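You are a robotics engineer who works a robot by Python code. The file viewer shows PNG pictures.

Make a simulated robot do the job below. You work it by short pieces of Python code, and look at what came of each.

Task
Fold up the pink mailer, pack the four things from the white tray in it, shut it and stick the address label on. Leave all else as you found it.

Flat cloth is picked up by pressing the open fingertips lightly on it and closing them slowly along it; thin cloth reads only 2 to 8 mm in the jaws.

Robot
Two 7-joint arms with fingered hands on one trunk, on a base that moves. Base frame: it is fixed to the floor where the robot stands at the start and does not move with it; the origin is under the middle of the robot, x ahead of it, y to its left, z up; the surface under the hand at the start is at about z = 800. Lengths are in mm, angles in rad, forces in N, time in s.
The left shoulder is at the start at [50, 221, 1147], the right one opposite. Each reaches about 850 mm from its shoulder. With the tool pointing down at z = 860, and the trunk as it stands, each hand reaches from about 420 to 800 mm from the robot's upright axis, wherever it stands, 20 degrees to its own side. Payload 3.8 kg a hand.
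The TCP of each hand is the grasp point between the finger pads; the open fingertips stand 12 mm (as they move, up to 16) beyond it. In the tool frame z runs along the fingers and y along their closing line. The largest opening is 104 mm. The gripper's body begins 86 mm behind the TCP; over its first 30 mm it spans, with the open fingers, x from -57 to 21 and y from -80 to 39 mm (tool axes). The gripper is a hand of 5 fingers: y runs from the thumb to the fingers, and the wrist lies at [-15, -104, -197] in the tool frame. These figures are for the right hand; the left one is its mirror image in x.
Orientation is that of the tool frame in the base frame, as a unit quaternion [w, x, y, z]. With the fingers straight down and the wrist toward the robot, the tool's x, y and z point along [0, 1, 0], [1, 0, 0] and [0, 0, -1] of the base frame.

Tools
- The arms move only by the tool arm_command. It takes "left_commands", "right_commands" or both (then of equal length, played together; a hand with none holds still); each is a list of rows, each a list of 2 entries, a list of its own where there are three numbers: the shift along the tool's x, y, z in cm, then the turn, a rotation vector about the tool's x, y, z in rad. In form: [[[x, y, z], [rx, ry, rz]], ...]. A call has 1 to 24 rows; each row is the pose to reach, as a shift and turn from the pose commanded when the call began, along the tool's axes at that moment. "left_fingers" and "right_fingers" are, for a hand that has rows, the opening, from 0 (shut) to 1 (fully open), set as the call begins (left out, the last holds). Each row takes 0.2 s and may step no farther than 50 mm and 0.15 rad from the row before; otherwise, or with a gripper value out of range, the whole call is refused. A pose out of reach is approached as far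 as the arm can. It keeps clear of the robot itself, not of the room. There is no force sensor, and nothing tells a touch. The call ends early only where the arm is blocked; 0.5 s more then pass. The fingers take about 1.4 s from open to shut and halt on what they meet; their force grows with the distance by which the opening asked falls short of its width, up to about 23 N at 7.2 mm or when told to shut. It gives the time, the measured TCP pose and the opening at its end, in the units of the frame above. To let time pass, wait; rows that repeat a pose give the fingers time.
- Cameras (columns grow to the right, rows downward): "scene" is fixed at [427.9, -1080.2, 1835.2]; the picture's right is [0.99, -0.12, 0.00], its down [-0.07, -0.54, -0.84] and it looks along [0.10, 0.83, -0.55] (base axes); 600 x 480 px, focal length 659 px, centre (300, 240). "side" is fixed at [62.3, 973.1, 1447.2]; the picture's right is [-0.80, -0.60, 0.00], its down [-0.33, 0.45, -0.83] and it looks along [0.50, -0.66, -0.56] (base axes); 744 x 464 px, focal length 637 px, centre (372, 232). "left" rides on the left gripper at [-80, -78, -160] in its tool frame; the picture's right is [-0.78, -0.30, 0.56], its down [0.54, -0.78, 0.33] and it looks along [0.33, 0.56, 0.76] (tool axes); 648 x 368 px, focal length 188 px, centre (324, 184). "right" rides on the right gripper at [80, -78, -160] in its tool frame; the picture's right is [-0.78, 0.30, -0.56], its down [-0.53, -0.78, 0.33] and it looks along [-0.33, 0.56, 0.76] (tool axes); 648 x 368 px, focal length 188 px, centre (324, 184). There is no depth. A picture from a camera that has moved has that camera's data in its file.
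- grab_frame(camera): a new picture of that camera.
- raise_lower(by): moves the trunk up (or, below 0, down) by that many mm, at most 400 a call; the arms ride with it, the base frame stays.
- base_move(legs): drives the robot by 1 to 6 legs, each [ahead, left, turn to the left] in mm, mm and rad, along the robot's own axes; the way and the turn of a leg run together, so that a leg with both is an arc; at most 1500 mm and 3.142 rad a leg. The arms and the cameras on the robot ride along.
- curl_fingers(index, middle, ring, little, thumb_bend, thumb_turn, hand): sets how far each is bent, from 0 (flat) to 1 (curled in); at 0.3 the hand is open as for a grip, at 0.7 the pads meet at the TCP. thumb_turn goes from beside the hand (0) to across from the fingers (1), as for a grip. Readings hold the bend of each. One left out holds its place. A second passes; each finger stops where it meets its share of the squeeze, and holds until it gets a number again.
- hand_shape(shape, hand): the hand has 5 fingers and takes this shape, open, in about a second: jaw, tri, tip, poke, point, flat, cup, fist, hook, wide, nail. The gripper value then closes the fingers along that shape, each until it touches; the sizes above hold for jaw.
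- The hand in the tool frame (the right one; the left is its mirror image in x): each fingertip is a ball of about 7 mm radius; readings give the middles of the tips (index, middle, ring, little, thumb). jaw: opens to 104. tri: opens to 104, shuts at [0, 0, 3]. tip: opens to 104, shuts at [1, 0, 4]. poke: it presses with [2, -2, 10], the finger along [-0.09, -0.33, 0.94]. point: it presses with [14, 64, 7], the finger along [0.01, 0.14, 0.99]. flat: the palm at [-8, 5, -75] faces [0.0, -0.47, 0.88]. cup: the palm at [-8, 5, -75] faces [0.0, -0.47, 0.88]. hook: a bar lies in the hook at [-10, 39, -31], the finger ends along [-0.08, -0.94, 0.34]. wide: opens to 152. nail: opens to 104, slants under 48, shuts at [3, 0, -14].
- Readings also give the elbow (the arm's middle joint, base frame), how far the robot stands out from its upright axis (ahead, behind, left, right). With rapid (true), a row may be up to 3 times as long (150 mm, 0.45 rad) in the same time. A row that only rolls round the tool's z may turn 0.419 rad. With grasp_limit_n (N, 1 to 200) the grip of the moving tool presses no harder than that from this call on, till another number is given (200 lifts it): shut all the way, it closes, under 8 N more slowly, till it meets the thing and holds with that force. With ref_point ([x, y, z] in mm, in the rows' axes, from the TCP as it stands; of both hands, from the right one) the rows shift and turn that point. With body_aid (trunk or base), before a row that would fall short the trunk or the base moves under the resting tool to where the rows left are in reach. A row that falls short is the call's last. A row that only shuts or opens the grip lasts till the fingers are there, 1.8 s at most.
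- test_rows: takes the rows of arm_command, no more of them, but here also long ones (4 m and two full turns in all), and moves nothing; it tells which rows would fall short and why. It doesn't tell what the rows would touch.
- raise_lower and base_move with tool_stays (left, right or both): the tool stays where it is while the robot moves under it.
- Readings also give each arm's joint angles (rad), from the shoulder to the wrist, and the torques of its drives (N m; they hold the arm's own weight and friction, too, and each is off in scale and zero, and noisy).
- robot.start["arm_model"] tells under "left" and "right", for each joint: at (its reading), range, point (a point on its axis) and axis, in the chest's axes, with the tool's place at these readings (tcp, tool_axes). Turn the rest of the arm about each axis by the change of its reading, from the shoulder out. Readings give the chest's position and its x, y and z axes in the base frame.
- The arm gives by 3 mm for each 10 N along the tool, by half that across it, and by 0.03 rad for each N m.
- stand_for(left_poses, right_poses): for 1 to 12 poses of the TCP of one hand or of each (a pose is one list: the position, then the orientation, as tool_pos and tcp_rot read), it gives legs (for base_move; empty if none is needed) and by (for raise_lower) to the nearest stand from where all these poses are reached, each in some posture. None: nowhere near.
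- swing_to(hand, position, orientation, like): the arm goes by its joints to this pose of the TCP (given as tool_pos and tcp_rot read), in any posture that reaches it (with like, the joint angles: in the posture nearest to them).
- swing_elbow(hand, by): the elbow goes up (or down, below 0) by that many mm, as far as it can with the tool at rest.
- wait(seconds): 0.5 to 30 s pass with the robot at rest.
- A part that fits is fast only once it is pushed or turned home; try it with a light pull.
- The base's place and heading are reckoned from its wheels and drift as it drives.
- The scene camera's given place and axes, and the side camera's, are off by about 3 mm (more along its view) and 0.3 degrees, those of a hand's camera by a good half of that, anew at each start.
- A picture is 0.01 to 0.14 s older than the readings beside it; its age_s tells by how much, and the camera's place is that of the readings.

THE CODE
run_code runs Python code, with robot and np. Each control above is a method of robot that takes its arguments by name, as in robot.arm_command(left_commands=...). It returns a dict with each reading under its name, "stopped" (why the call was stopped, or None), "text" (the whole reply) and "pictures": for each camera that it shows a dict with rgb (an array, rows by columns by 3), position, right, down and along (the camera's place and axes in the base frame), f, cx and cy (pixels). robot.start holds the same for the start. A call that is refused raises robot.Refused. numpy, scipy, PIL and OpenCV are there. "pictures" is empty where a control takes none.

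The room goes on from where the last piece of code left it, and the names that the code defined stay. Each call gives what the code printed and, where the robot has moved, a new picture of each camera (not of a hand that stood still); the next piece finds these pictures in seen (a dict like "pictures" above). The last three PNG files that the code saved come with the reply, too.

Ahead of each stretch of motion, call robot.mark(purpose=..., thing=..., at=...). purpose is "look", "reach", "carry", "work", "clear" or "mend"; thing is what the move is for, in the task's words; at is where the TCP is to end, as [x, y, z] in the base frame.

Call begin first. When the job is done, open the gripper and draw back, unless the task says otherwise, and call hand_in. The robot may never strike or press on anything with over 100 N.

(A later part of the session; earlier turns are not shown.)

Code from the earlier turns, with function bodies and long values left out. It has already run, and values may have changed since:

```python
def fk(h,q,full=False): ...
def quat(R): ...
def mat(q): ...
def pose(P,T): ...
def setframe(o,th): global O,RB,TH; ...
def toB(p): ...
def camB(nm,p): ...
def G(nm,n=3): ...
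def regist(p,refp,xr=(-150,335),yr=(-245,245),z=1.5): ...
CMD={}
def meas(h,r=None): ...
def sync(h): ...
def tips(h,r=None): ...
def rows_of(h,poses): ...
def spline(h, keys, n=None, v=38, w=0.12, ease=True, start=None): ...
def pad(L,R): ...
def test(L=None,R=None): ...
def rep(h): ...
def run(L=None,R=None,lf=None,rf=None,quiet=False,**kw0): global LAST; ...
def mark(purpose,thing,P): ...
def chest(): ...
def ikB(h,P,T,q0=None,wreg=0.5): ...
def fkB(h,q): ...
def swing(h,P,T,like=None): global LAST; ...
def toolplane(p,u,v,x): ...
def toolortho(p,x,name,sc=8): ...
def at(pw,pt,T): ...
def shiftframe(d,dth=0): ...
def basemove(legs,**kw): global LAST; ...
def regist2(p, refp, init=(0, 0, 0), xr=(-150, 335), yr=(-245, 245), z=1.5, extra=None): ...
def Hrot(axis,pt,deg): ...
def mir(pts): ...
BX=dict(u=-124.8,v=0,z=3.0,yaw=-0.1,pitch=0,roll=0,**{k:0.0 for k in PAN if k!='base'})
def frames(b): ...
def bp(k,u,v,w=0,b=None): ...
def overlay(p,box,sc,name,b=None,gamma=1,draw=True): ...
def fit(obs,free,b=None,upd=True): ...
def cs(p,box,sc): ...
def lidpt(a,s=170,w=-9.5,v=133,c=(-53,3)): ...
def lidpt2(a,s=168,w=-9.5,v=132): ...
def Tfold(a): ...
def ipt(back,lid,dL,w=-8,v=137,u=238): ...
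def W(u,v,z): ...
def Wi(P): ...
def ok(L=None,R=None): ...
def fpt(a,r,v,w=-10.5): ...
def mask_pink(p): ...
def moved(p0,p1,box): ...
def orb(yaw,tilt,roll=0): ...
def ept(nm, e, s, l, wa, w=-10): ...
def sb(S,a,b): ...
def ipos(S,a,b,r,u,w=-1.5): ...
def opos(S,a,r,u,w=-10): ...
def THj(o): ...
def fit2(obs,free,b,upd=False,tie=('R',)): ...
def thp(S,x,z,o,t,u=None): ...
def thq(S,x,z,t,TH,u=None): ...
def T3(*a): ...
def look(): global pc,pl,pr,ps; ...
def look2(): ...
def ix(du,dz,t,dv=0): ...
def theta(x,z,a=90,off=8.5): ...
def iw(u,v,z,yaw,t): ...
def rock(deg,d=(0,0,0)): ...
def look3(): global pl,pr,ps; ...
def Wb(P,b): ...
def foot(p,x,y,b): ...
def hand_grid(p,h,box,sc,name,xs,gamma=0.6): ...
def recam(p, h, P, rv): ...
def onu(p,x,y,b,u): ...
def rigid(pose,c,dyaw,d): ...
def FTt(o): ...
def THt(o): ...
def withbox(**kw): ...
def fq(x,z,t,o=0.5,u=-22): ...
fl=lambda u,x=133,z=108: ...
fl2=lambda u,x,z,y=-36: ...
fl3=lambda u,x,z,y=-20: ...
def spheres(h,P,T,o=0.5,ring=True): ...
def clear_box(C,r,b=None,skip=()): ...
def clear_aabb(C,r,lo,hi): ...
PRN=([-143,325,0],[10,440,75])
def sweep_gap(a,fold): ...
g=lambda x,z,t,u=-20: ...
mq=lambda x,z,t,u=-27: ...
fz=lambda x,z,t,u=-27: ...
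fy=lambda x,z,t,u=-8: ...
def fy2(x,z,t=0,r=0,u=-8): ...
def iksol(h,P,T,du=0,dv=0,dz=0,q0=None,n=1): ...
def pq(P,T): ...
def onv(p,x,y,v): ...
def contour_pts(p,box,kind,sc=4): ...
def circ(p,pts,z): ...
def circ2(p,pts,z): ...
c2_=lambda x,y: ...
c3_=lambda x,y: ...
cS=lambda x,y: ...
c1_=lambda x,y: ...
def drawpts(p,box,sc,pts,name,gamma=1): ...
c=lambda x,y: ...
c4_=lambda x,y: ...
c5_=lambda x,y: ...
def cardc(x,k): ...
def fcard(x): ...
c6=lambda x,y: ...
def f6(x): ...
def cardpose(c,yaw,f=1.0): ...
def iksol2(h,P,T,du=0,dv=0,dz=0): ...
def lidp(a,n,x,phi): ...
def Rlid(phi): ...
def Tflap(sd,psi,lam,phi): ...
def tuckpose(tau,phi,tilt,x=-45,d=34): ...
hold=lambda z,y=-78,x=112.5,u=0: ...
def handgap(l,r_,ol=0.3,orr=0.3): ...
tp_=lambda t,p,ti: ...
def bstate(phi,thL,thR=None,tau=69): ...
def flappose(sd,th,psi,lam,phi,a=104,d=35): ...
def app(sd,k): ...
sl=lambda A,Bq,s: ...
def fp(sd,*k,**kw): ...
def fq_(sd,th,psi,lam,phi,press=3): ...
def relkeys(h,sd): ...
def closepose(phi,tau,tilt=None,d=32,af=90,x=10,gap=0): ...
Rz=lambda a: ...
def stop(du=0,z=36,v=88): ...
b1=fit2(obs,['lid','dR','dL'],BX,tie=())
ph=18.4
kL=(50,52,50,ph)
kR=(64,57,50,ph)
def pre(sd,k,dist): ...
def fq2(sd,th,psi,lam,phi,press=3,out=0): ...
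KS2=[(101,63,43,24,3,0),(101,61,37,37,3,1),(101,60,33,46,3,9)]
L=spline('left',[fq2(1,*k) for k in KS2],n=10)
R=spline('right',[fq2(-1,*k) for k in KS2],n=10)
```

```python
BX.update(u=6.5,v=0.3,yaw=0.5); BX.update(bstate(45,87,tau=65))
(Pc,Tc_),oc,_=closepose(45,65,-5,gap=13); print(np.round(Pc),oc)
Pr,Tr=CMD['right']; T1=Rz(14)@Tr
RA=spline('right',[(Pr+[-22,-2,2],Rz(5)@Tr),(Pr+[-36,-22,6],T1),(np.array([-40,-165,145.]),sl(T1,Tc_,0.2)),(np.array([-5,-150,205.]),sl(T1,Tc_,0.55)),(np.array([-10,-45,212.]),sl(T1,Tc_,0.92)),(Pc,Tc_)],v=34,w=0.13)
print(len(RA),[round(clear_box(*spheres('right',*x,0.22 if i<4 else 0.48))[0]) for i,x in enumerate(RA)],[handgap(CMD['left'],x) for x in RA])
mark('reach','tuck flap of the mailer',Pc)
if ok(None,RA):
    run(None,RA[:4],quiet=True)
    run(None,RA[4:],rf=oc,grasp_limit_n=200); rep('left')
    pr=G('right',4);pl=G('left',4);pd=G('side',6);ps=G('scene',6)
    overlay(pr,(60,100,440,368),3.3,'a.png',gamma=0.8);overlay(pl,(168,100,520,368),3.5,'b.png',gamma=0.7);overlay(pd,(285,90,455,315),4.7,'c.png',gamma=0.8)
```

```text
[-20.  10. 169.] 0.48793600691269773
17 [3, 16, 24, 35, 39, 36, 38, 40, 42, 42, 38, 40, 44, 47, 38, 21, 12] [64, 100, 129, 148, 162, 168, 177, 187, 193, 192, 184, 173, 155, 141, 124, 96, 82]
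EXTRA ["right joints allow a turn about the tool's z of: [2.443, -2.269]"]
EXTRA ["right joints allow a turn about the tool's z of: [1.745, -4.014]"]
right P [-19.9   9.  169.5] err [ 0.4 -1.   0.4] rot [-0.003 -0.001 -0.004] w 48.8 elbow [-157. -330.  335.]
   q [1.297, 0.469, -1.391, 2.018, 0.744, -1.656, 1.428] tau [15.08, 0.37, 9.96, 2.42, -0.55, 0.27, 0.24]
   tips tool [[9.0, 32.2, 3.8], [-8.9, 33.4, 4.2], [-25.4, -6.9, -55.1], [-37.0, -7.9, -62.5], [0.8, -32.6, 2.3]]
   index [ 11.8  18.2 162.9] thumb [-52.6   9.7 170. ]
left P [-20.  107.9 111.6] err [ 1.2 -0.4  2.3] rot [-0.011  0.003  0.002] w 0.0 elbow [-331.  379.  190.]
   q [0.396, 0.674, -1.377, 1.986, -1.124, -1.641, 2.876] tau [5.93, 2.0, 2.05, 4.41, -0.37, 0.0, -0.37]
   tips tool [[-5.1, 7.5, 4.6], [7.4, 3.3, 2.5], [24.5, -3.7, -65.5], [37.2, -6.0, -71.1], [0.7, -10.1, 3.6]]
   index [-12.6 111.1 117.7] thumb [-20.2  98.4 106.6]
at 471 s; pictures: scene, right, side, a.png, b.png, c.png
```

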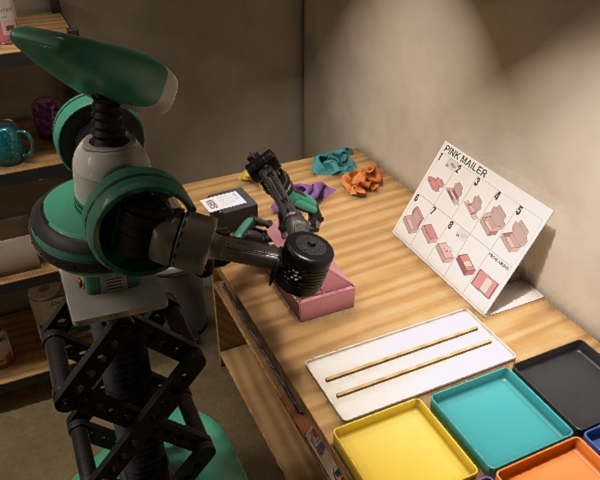

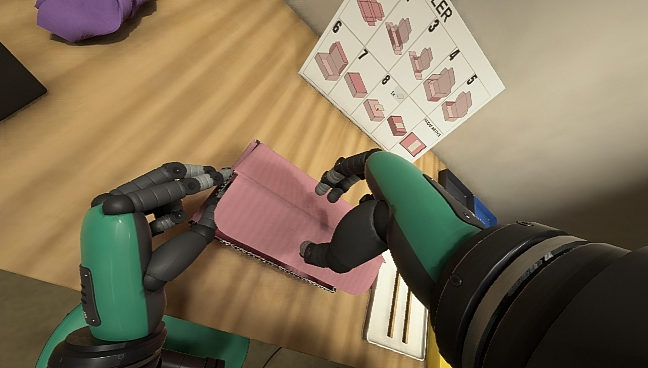

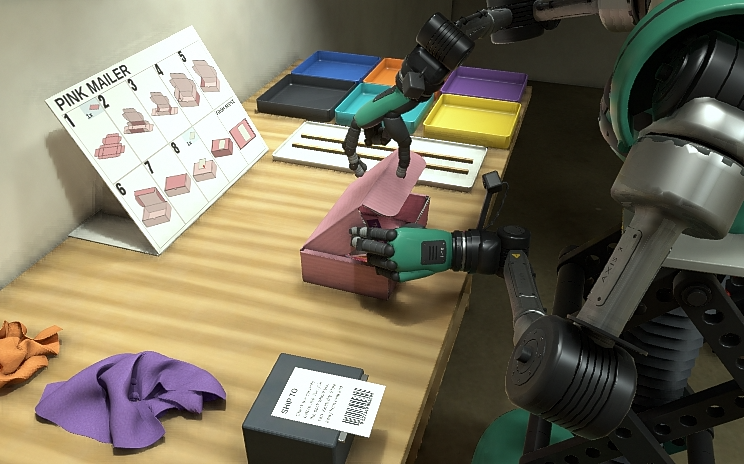

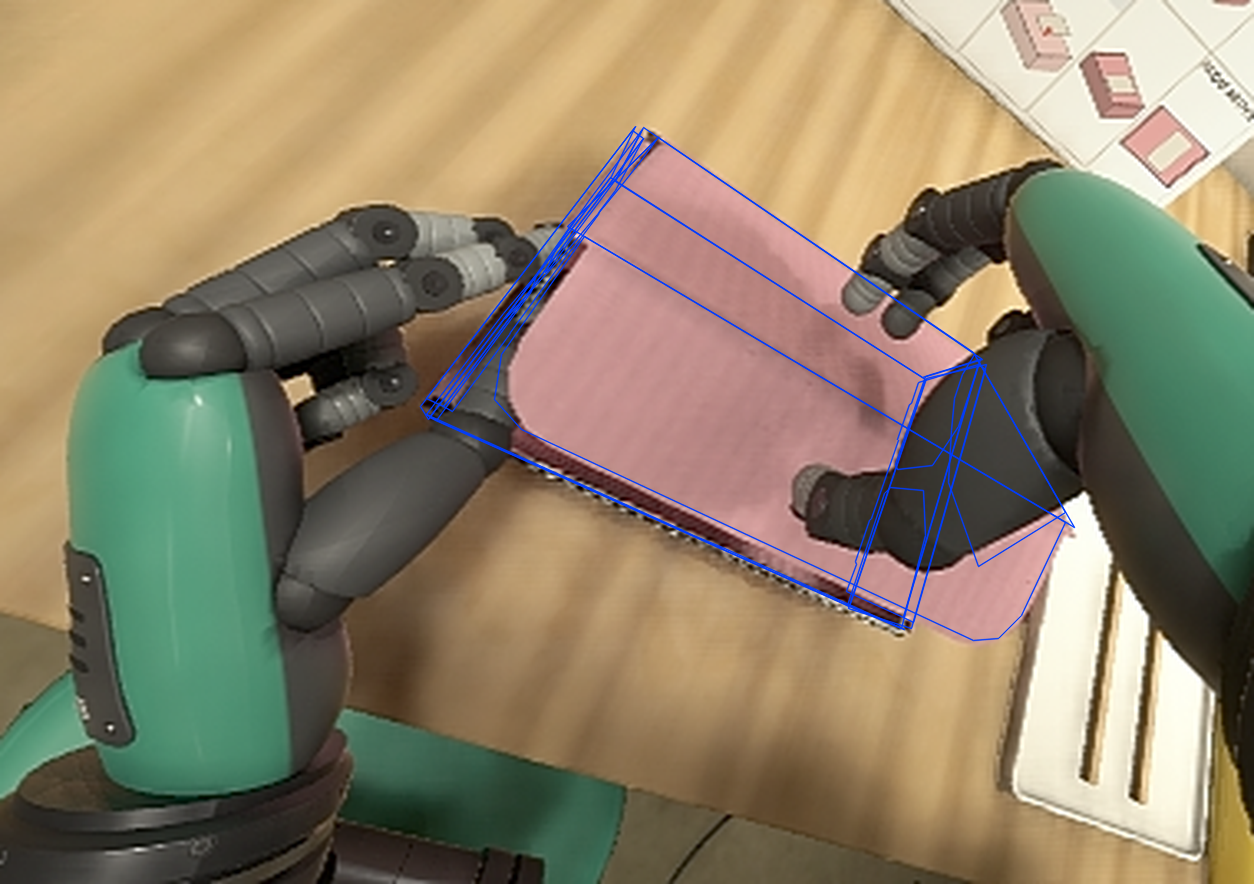

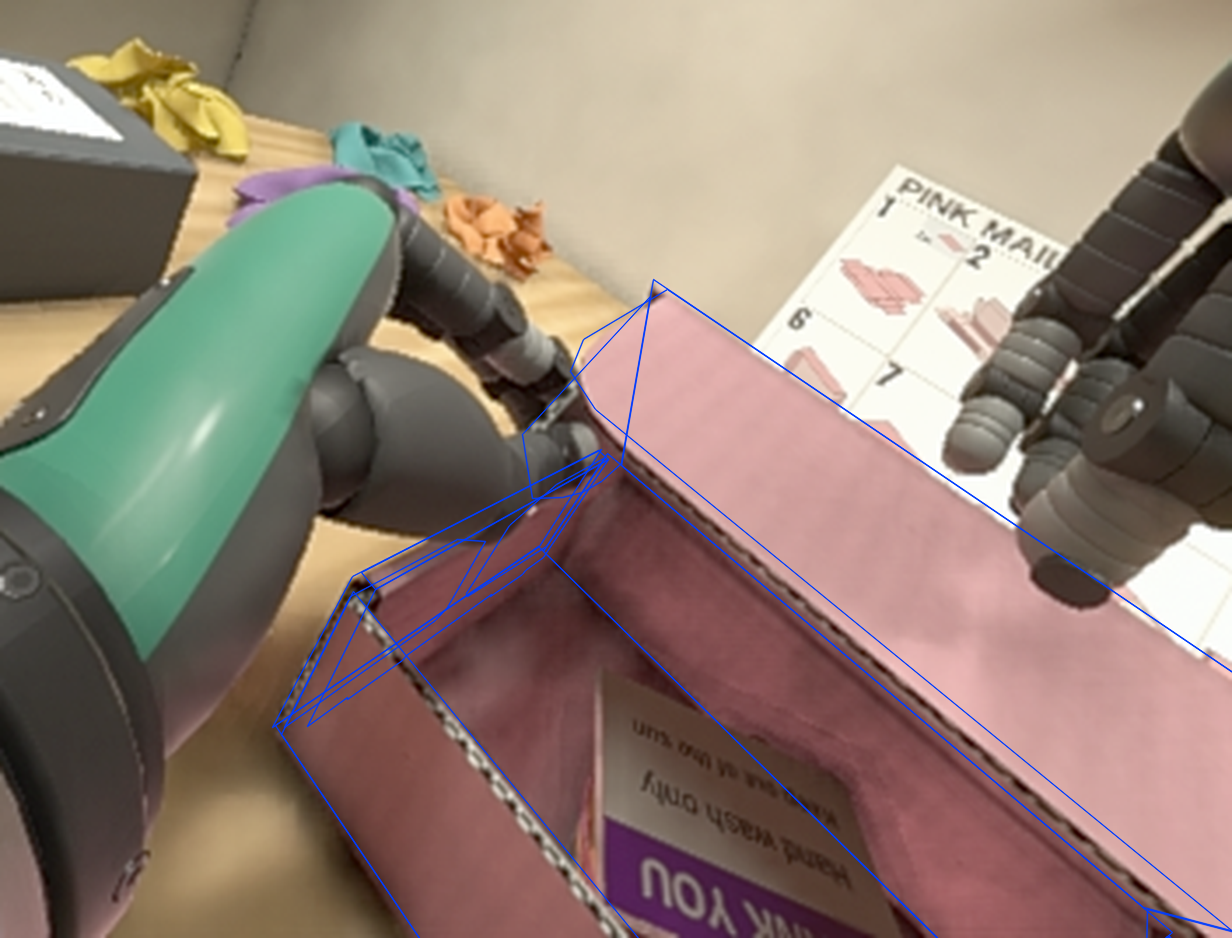

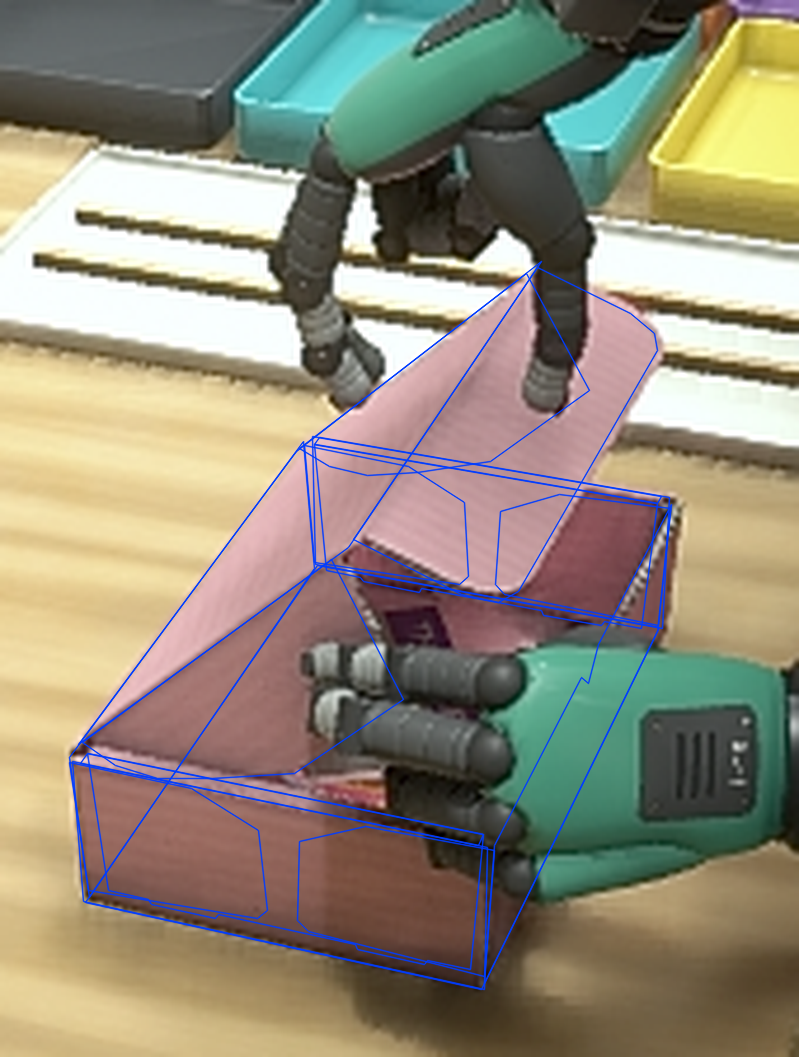

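```python
BX.update(u=5.5,v=-1.5,yaw=-0.2)
SC=15+104*oc
def cp(phi,tau,d=32,x=10,nf=-9.5):
    t=np.radians(tau); th=np.array([139+d*np.cos(t)+8.8*np.sin(t),d*np.sin(t)-8.8*np.cos(t)])
    el=np.degrees(np.arcsin((th[1]-nf)/SC))-(90-phi)
    return at(lidp(th[0],th[1],x,phi),THt(oc),orb(0,el))
mark('work','lid of the mailer',cp(45,71)[0])
run(None,spline('right',[cp(45,71)],n=4))
bq=bstate(45,87,tau=72)
Pl,Tl=CMD['left']; T1=Rz(-14)@Tl; Ps,Ts=stop(du=1.0)
LA=spline('left',[(Pl+[-20,3,0],Rz(-5)@Tl),(Pl+[-33,24,2],T1),(np.array([-30,175,125.]),sl(T1,Ts,0.15)),(np.array([45,200,125.]),sl(T1,Ts,0.55)),(Ps+[22,50,50],sl(T1,Ts,0.95)),(Ps+[14,6,6],Ts),(Ps,Ts)],v=34,w=0.135)
print(len(LA),[(round(c[0]),c[1]) for i,x in enumerate(LA) for c in [clear_box(*spheres('left',*x,0.22 if i<5 else 0.1),bq)]],[handgap(x,CMD['right']) for x in LA])
print([round(clear_aabb(*spheres('left',*x,0.2),*PRN)[0]) if not np.isscalar(clear_aabb(*spheres('left',*x,0.2),*PRN)) else round(clear_aabb(*spheres('left',*x,0.2),*PRN)) for x in LA])
print(ok(LA,None))
pl=G('left',4);pd=G('side',6)
overlay(pl,(168,100,520,368),3.5,'b.png',b=bq,gamma=0.7);overlay(pd,(285,90,455,315),4.7,'c.png',b=bq,gamma=0.8)
```

```text
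EXTRA ["right joints allow a turn about the tool's z of: [2.094, -3.84]"]
right P [-16.    8.5 153.3] err [ 0.6 -0.1  3. ] rot [ 0.003 -0.004  0.001] w 49.5 elbow [-158. -323.  330.]
   q [1.271, 0.457, -1.374, 1.929, 0.817, -1.63, 1.377] tau [15.27, -0.47, 9.44, 1.95, -0.45, 0.21, 0.17]
   tips tool [[9.0, 32.2, 3.8], [-8.9, 33.4, 4.2], [-25.4, -6.9, -55.1], [-37.0, -7.9, -62.5], [0.8, -32.6, 2.3]]
   index [ 15.   17.4 143.6] thumb [-48.4   9.4 157.1]
22 [(6, 'dL'), (16, 'dL'), (25, 'dL'), (37, 'dL'), (49, 'dL'), (60, 'dL'), (67, 'dL'), (71, 'dL'), (74, 'lid'), (76, 'dL'), (78, 'lid'), (79, 'lid'), (78, 'lid'), (76, 'lid'), (72, 'oL'), (63, 'oL'), (54, 'oL'), (45, 'oL'), (33, 'back'), (20, 'back'), (14, 'back'), (1, 'back')] [81, 96, 114, 131, 140, 146, 151, 151, 149, 148, 146, 143, 140, 135, 130, 125, 120, 115, 108, 94, 87, 77]
[141, 120, 98, 79, 70, 62, 57, 53, 59, 70, 79, 88, 93, 100, 112, 125, 140, 155, 168, 179, 177, 172]
left hand would fall short: row 8, 9, 10, 11, 12, 13, 14, 15, 16, 17, 18 (row 8: joint 7 at its end (1 is at the shoulder); short by 8.0 mm and 0.087 rad; another posture of the arm reaches the last pose; with body_aid the robot looks for a place from which the rows are in reach)
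left fingertips at the last pose, as now bent (base frame): [[659.0, 370.0, 834.0], [671.0, 386.0, 837.0], [682.0, 399.0, 905.0], [692.0, 406.0, 910.0], [657.0, 389.0, 835.0]]
False
at 472 s; pictures: scene, right, side, b.png, c.png
```

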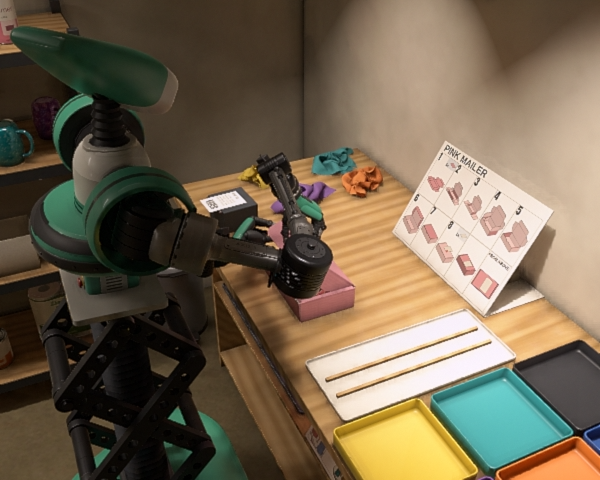

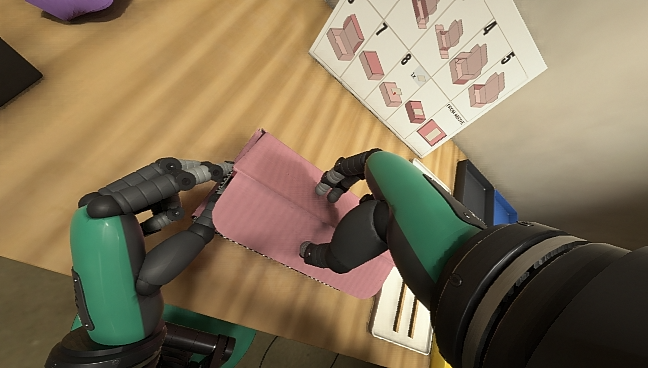

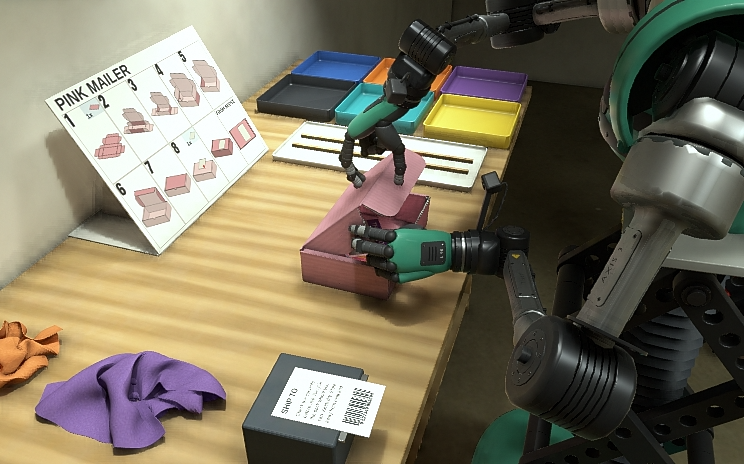

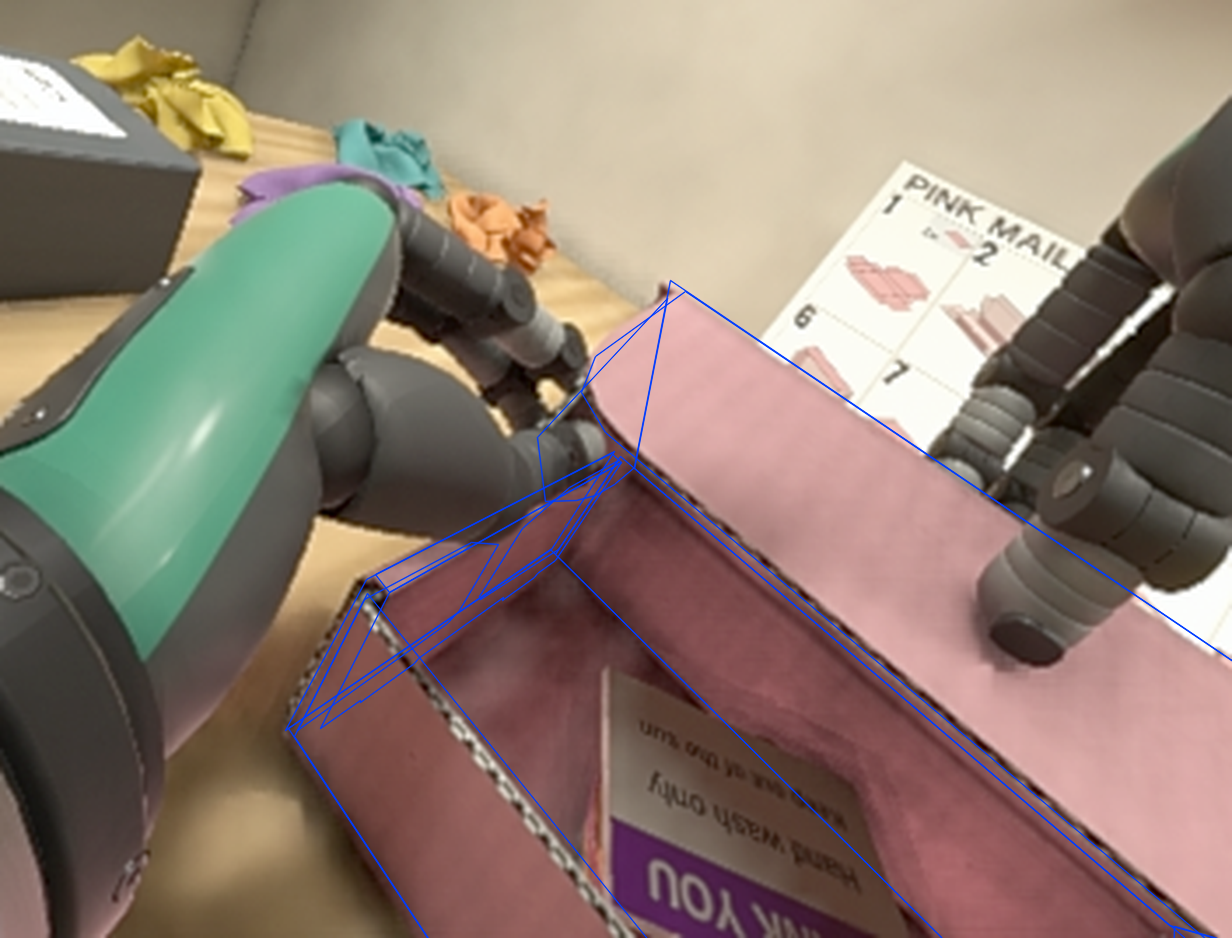

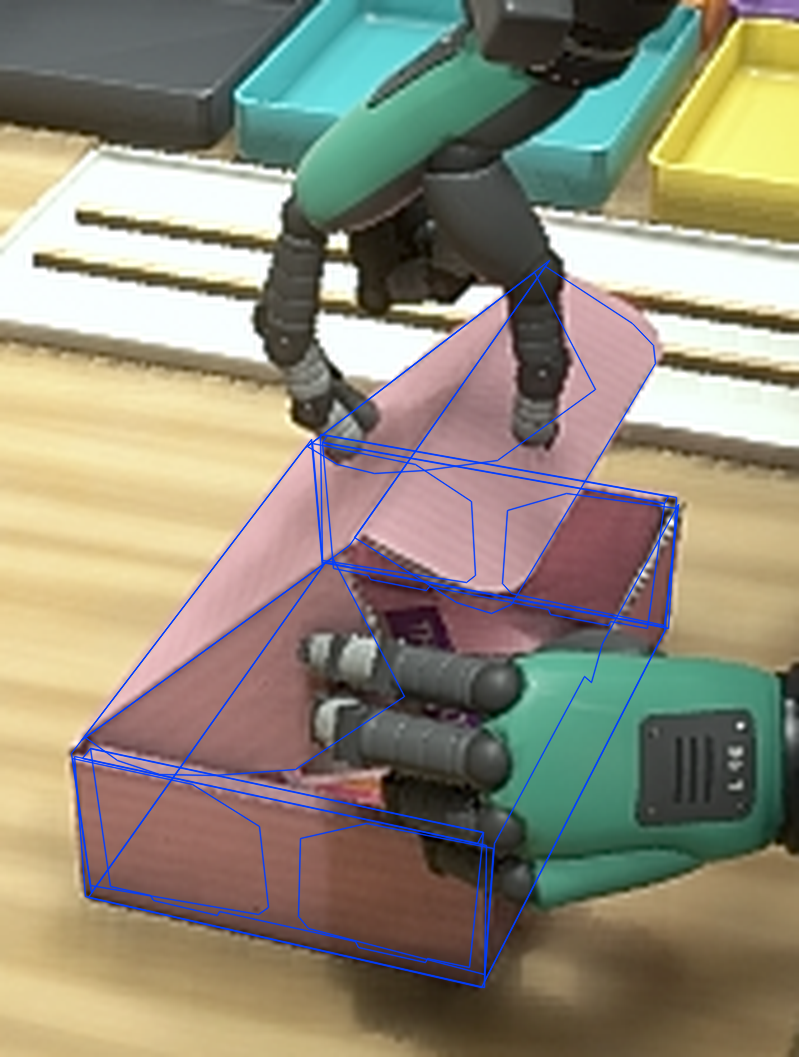

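```python
BX.update(u=6,v=-0.5,yaw=0.2); bq=bstate(45,87,tau=68)
os_=0.65
for psi,lam in ((-28,50),(-35,45),(-20,50)):
    Ts=Tflap(1,psi,lam,0); Ps,_=at(W(72+2.2+1.5+7.5,92,38),FTt(os_),Ts)
    C,rr=spheres('left',Ps,Ts,os_)
    print(psi,lam,np.round(Ps),[np.round(Wi(c_)).tolist() for c_ in C[[0,1,15]]],[(round(c[0],1),c[1],c[2]) for c in (clear_box(C[:2],rr[:2],bq),clear_box(C[2:],rr[2:],bq))],round((C[:,2]-rr).min()),np.round(clear_aabb(C,rr,*PRN),0),iksol2('left',Ps,Ts)[1:])
Ts=Tflap(1,-28,50,0); Ps,_=at(W(72+2.2+1.5+8.5,92,38),FTt(os_),Ts)
LA=spline('left',[(Pl+[-20,3,0],Rz(-5)@Tl),(Pl+[-33,24,2],T1),(np.array([-28,170,122.]),sl(T1,Ts,0.25)),(np.array([40,188,105.]),sl(T1,Ts,0.7)),(Ps+[16,42,18],Ts),(Ps+[12,8,3],Ts),(Ps,Ts)],v=32,w=0.135)
print(len(LA),[(round(c[0]),c[1]) for i,x in enumerate(LA) for c in [clear_box(*spheres('left',*x,0.22 if i<5 else os_),bq)]],[handgap(x,CMD['right']) for x in LA])
print([round(float(np.ravel(clear_aabb(*spheres('left',*x,0.6),*PRN))[0])) for x in LA])
print(ok(LA,None))
```

```text
-28 50 [ 54. 114.  41.] [[80.0, 87.0, 45.0], [86.0, 97.0, 31.0], [11.0, 132.0, 39.0]] [(np.float64(-3.1), 'back', 0), (np.float64(6.8), 'oL', 13)] 24 [42. 20.] (np.float64(3.4327280692406208e-09), np.float64(0.8434077040705543))
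-35 45 [ 57. 117.  41.] [[80.0, 87.0, 44.0], [87.0, 97.0, 32.0], [16.0, 140.0, 39.0]] [(np.float64(-4.0), 'back', 0), (np.float64(6.5), 'back', 0)] 24 [63. 20.] (np.float64(3.47570210656065e-09), np.float64(0.923637751219305))
-20 50 [ 52. 108.  41.] [[81.0, 87.0, 45.0], [85.0, 97.0, 31.0], [6.0, 121.0, 39.0]] [(np.float64(-2.4), 'back', 0), (np.float64(-3.7), 'oL', 13)] 24 [40. 20.] (np.float64(3.953237620105657e-09), np.float64(0.9255698189599555))
16 [(6, 'dL'), (16, 'dL'), (24, 'dL'), (32, 'dL'), (42, 'dL'), (42, 'dL'), (50, 'dL'), (58, 'dL'), (66, 'dL'), (72, 'sL'), (61, 'oL'), (43, 'oL'), (26, 'oL'), (13, 'eBL'), (9, 'back'), (-2, 'back')] [81, 97, 112, 126, 135, 139, 140, 141, 145, 151, 155, 154, 152, 144, 133, 126]
[141, 120, 98, 79, 68, 62, 56, 54, 52, 53, 50, 48, 55, 56, 47, 42]
True
at 472 s; pictures: scene, side
```

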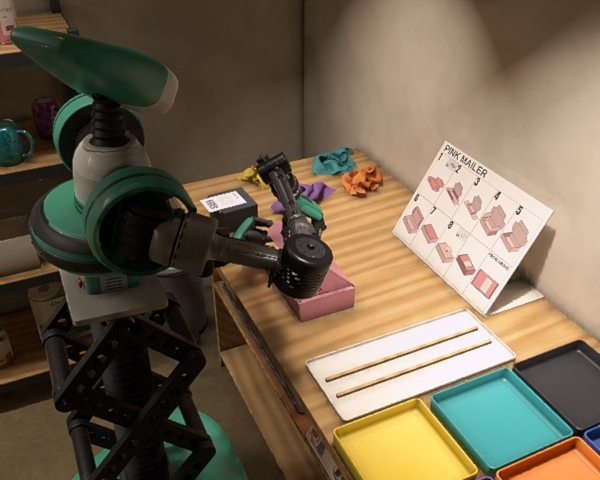

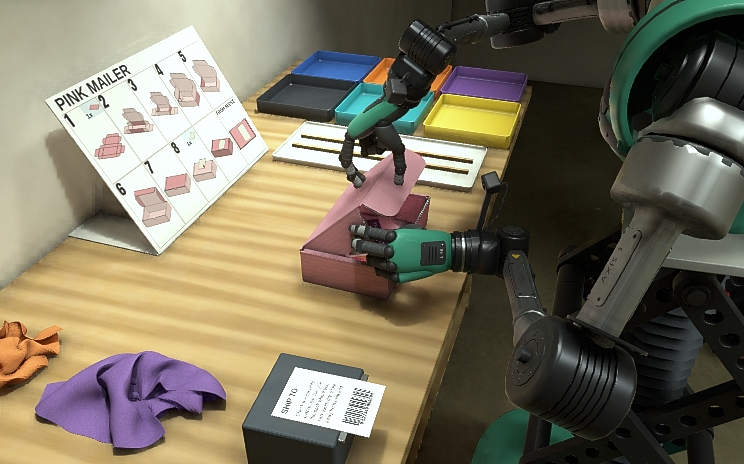

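```python
Ts=Tflap(1,-31,47,0); Ps,_=at(W(72+2.2+1.5+11,92,38),FTt(os_),Ts)
LA=spline('left',[(Pl+[-20,3,0],Rz(-5)@Tl),(Pl+[-33,24,2],T1),(np.array([-28,170,122.]),sl(T1,Ts,0.25)),(np.array([40,188,105.]),sl(T1,Ts,0.7)),(Ps+[14,42,18],Ts),(Ps+[10,8,3],Ts),(Ps,Ts)],v=32,w=0.135)
print([(round(c[0]),c[1]) for i,x in enumerate(LA) for c in [clear_box(*spheres('left',*x,0.22 if i<5 else os_),bq)]])
mark('reach','back wall of the mailer',Ps)
if ok(LA,None):
    run([CMD['left']]*2+LA[:5],None,lf=0.22,quiet=True)
    run(LA[5:],None,lf=os_,grasp_limit_n=200); rep('right')
    pl=G('left',4);pd=G('side',6);pr=G('right',4)
    overlay(pr,(60,100,440,368),3.3,'a.png',b=bq,gamma=0.8);overlay(pl,(230,60,600,368),3.3,'b.png',b=bq,gamma=0.7);overlay(pd,(270,90,455,315),4.7,'c.png',b=bq,gamma=0.8)
```

```text
[(5, 'dL'), (15, 'dL'), (23, 'dL'), (31, 'dL'), (40, 'dL'), (41, 'dL'), (47, 'dL'), (55, 'dL'), (63, 'dL'), (70, 'oL'), (69, 'lid'), (57, 'oL'), (40, 'oL'), (25, 'oL'), (13, 'back'), (9, 'back'), (0, 'back')]
EXTRA ["left joints allow a turn about the tool's z of: [0.0, -2.618]"]
EXTRA ["left joints allow a turn about the tool's z of: [0.698, 0.0]"]
left P [ 59.7 116.7  39.9] err [ 0.9  1.5 -0.8] rot [-0.006  0.004 -0.002] w 68.1 elbow [-261.  390.  240.]
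   q [0.71, 0.682, -0.834, 1.229, -1.22, 0.97, 2.813] tau [14.23, 3.97, 4.51, 4.75, 0.84, -0.09, 0.11]
   tips tool [[-9.3, 39.7, 4.2], [9.5, 40.8, 4.2], [24.9, -6.8, -55.0], [36.6, -9.2, -61.6], [0.4, -41.9, 3.0]]
   index [89.  88.2 43.9] thumb [ 22.8 136.6  37.6]
right P [-15.5   9.1 151.6] err [1.  0.5 1.3] rot [ 0.003 -0.004  0.001] w 51.2 elbow [-159. -325.  330.]
   q [1.272, 0.457, -1.372, 1.932, 0.817, -1.632, 1.377] tau [15.45, 0.54, 9.68, 2.2, -0.4, 0.24, 0.2]
   tips tool [[9.0, 32.2, 3.8], [-8.9, 33.4, 4.2], [-25.4, -6.9, -55.1], [-37.0, -7.9, -62.5], [0.8, -33.2, 3.3]]
   index [ 15.4  18.1 141.9] thumb [-48.8  10.  154.5]
at 478 s; pictures: scene, left, side, a.png, b.png, c.png
```

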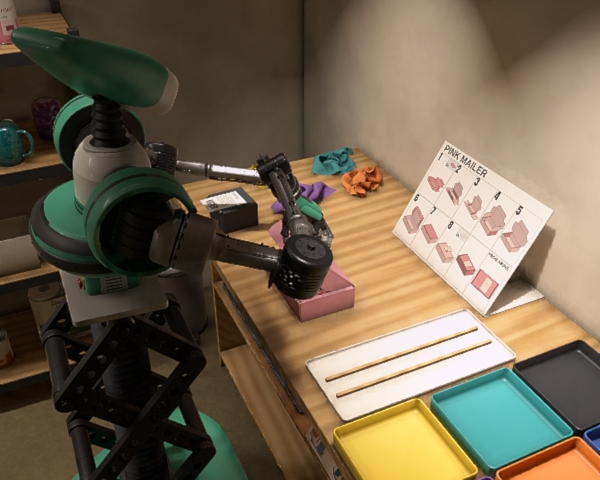

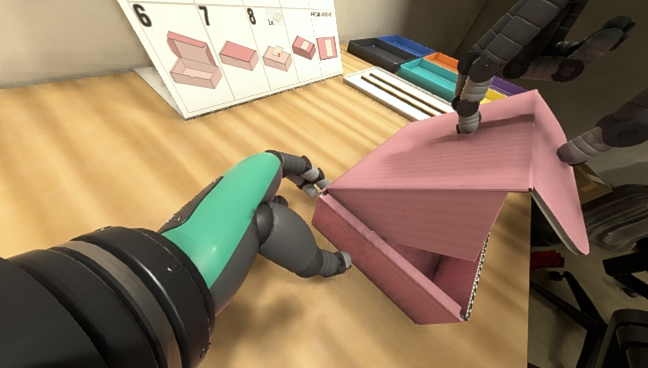

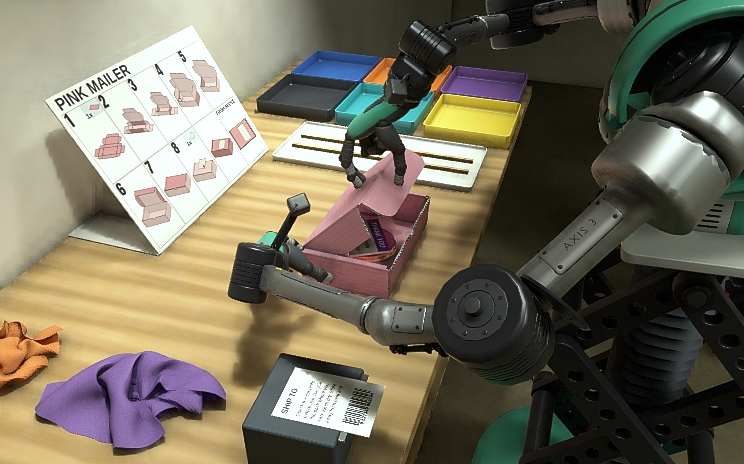

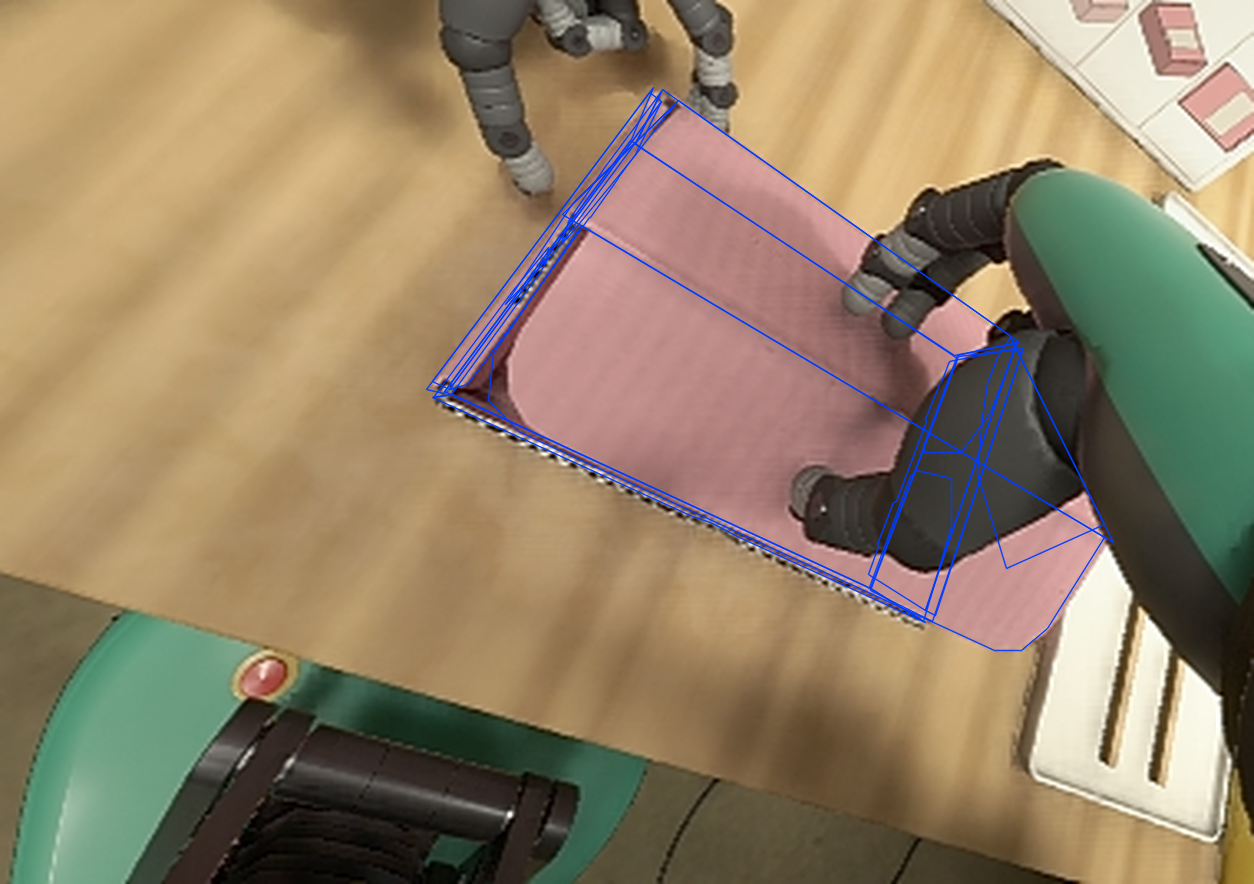

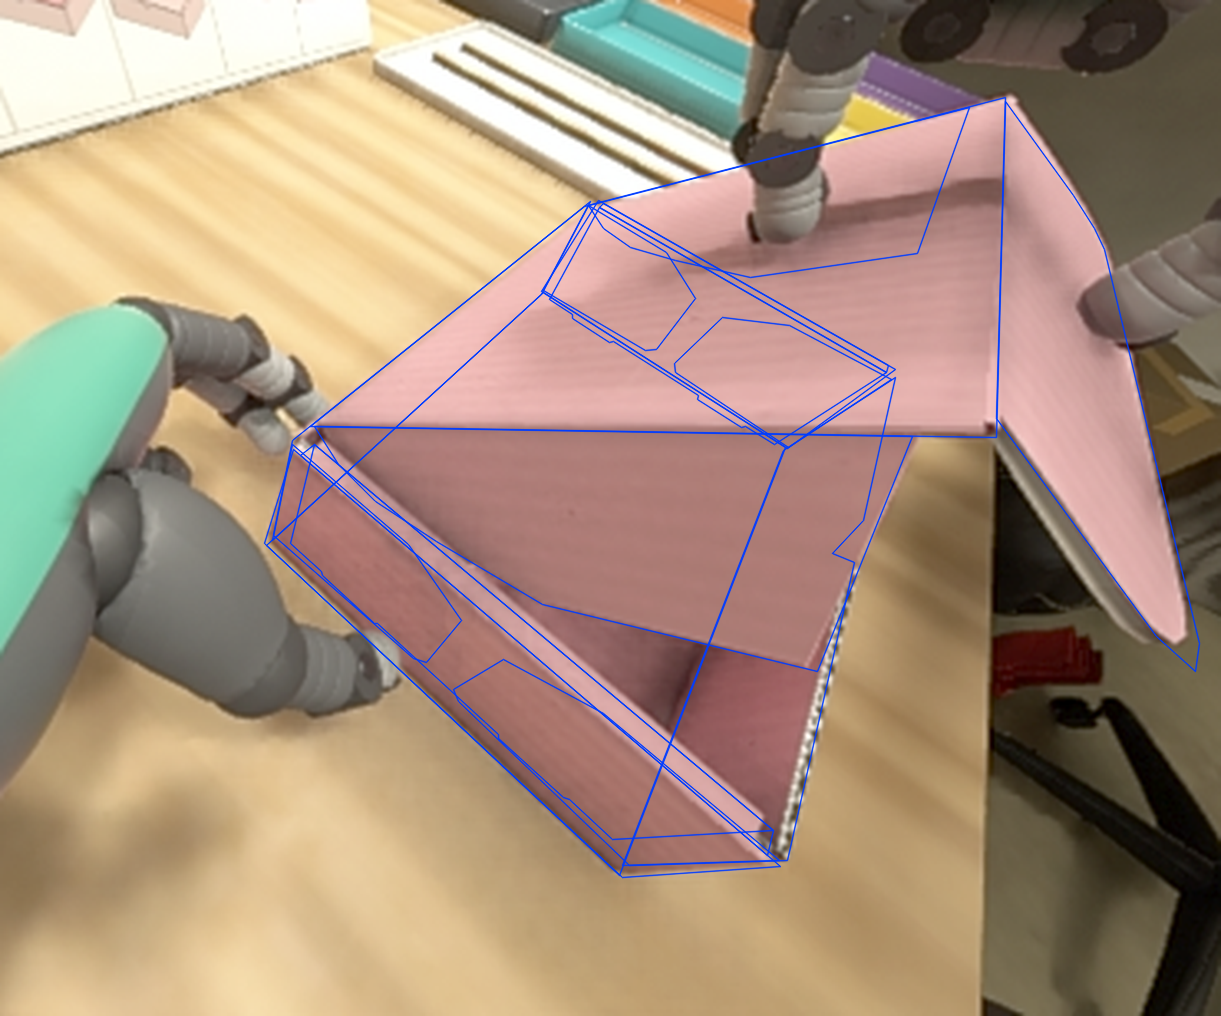

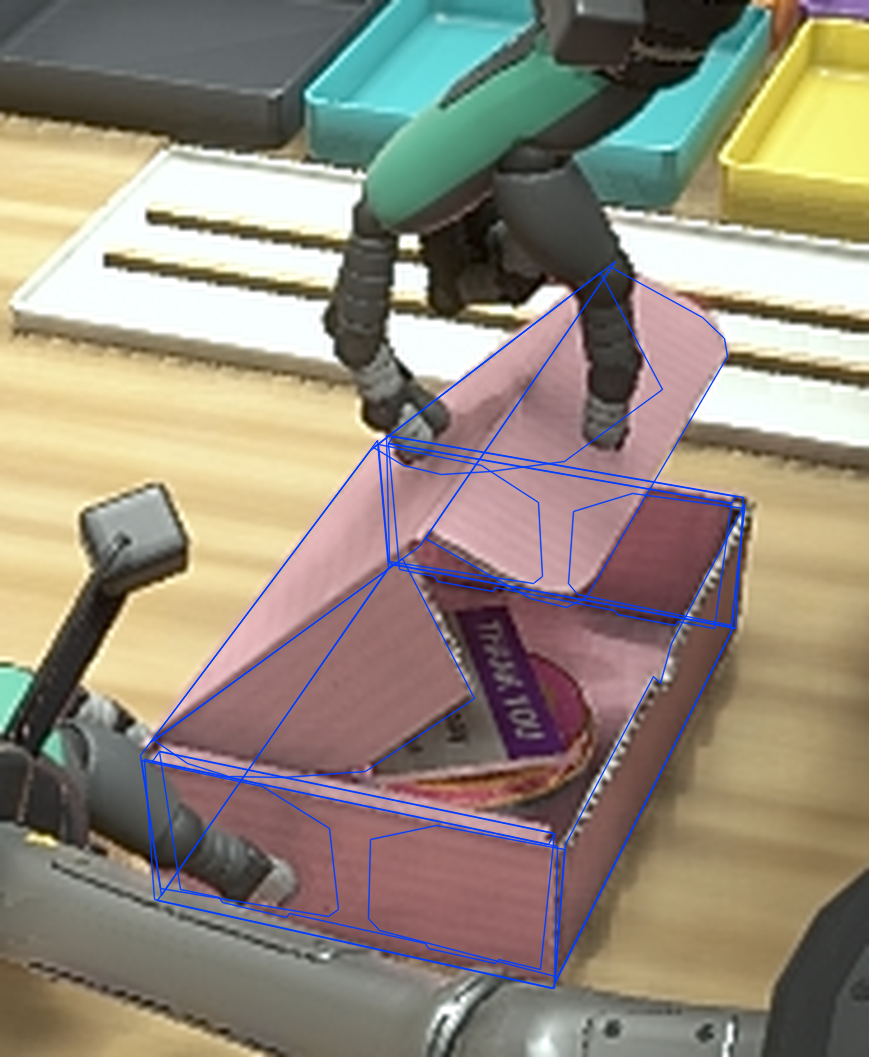

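```python
print(BX); print(CMD)
pl=G('left',2); ps=G('side',2); pc=G('scene',2)
overlay(pl,(230,60,600,368),3.3,'a.png',b=bstate(45,87,tau=71))
from PIL import Image
Image.fromarray(ps['rgb']).resize((1488,928)).save('b.png')
Image.fromarray(pc['rgb']).resize((1200,960)).save('c.png')
```

```text
{'u': 6, 'v': -0.5, 'z': 3, 'yaw': 0.2, 'pitch': 0, 'roll': 0, 'front': 87.5, 'back': 86.5, 'lid': 48.5, 'tuck': 65, 'eFL': 90, 'eBL': 90, 'dL': 87, 'oL': 90, 'sL': 90, 'iL': 90, 'eFR': 92, 'eBR': 92, 'dR': 87, 'oR': 90, 'sR': 90, 'iR': 90}
{'left': (array([ 58.83070585, 115.20624187,  40.72799344]), array([[ 0.34921239,  0.8589599 , -0.37448444],
       [ 0.58580924, -0.51204286, -0.6282035 ],
       [-0.7313537 ,  0.        , -0.68199836]])), 'right': (array([-16.52627773,   8.57694745, 150.3332912 ]), array([[ 0.00349065,  0.98206439, -0.18851352],
       [ 0.99999391, -0.00342807,  0.00065804],
       [-0.        , -0.18851467, -0.98207037]]))}
at 478 s; pictures: a.png, b.png, c.png
```

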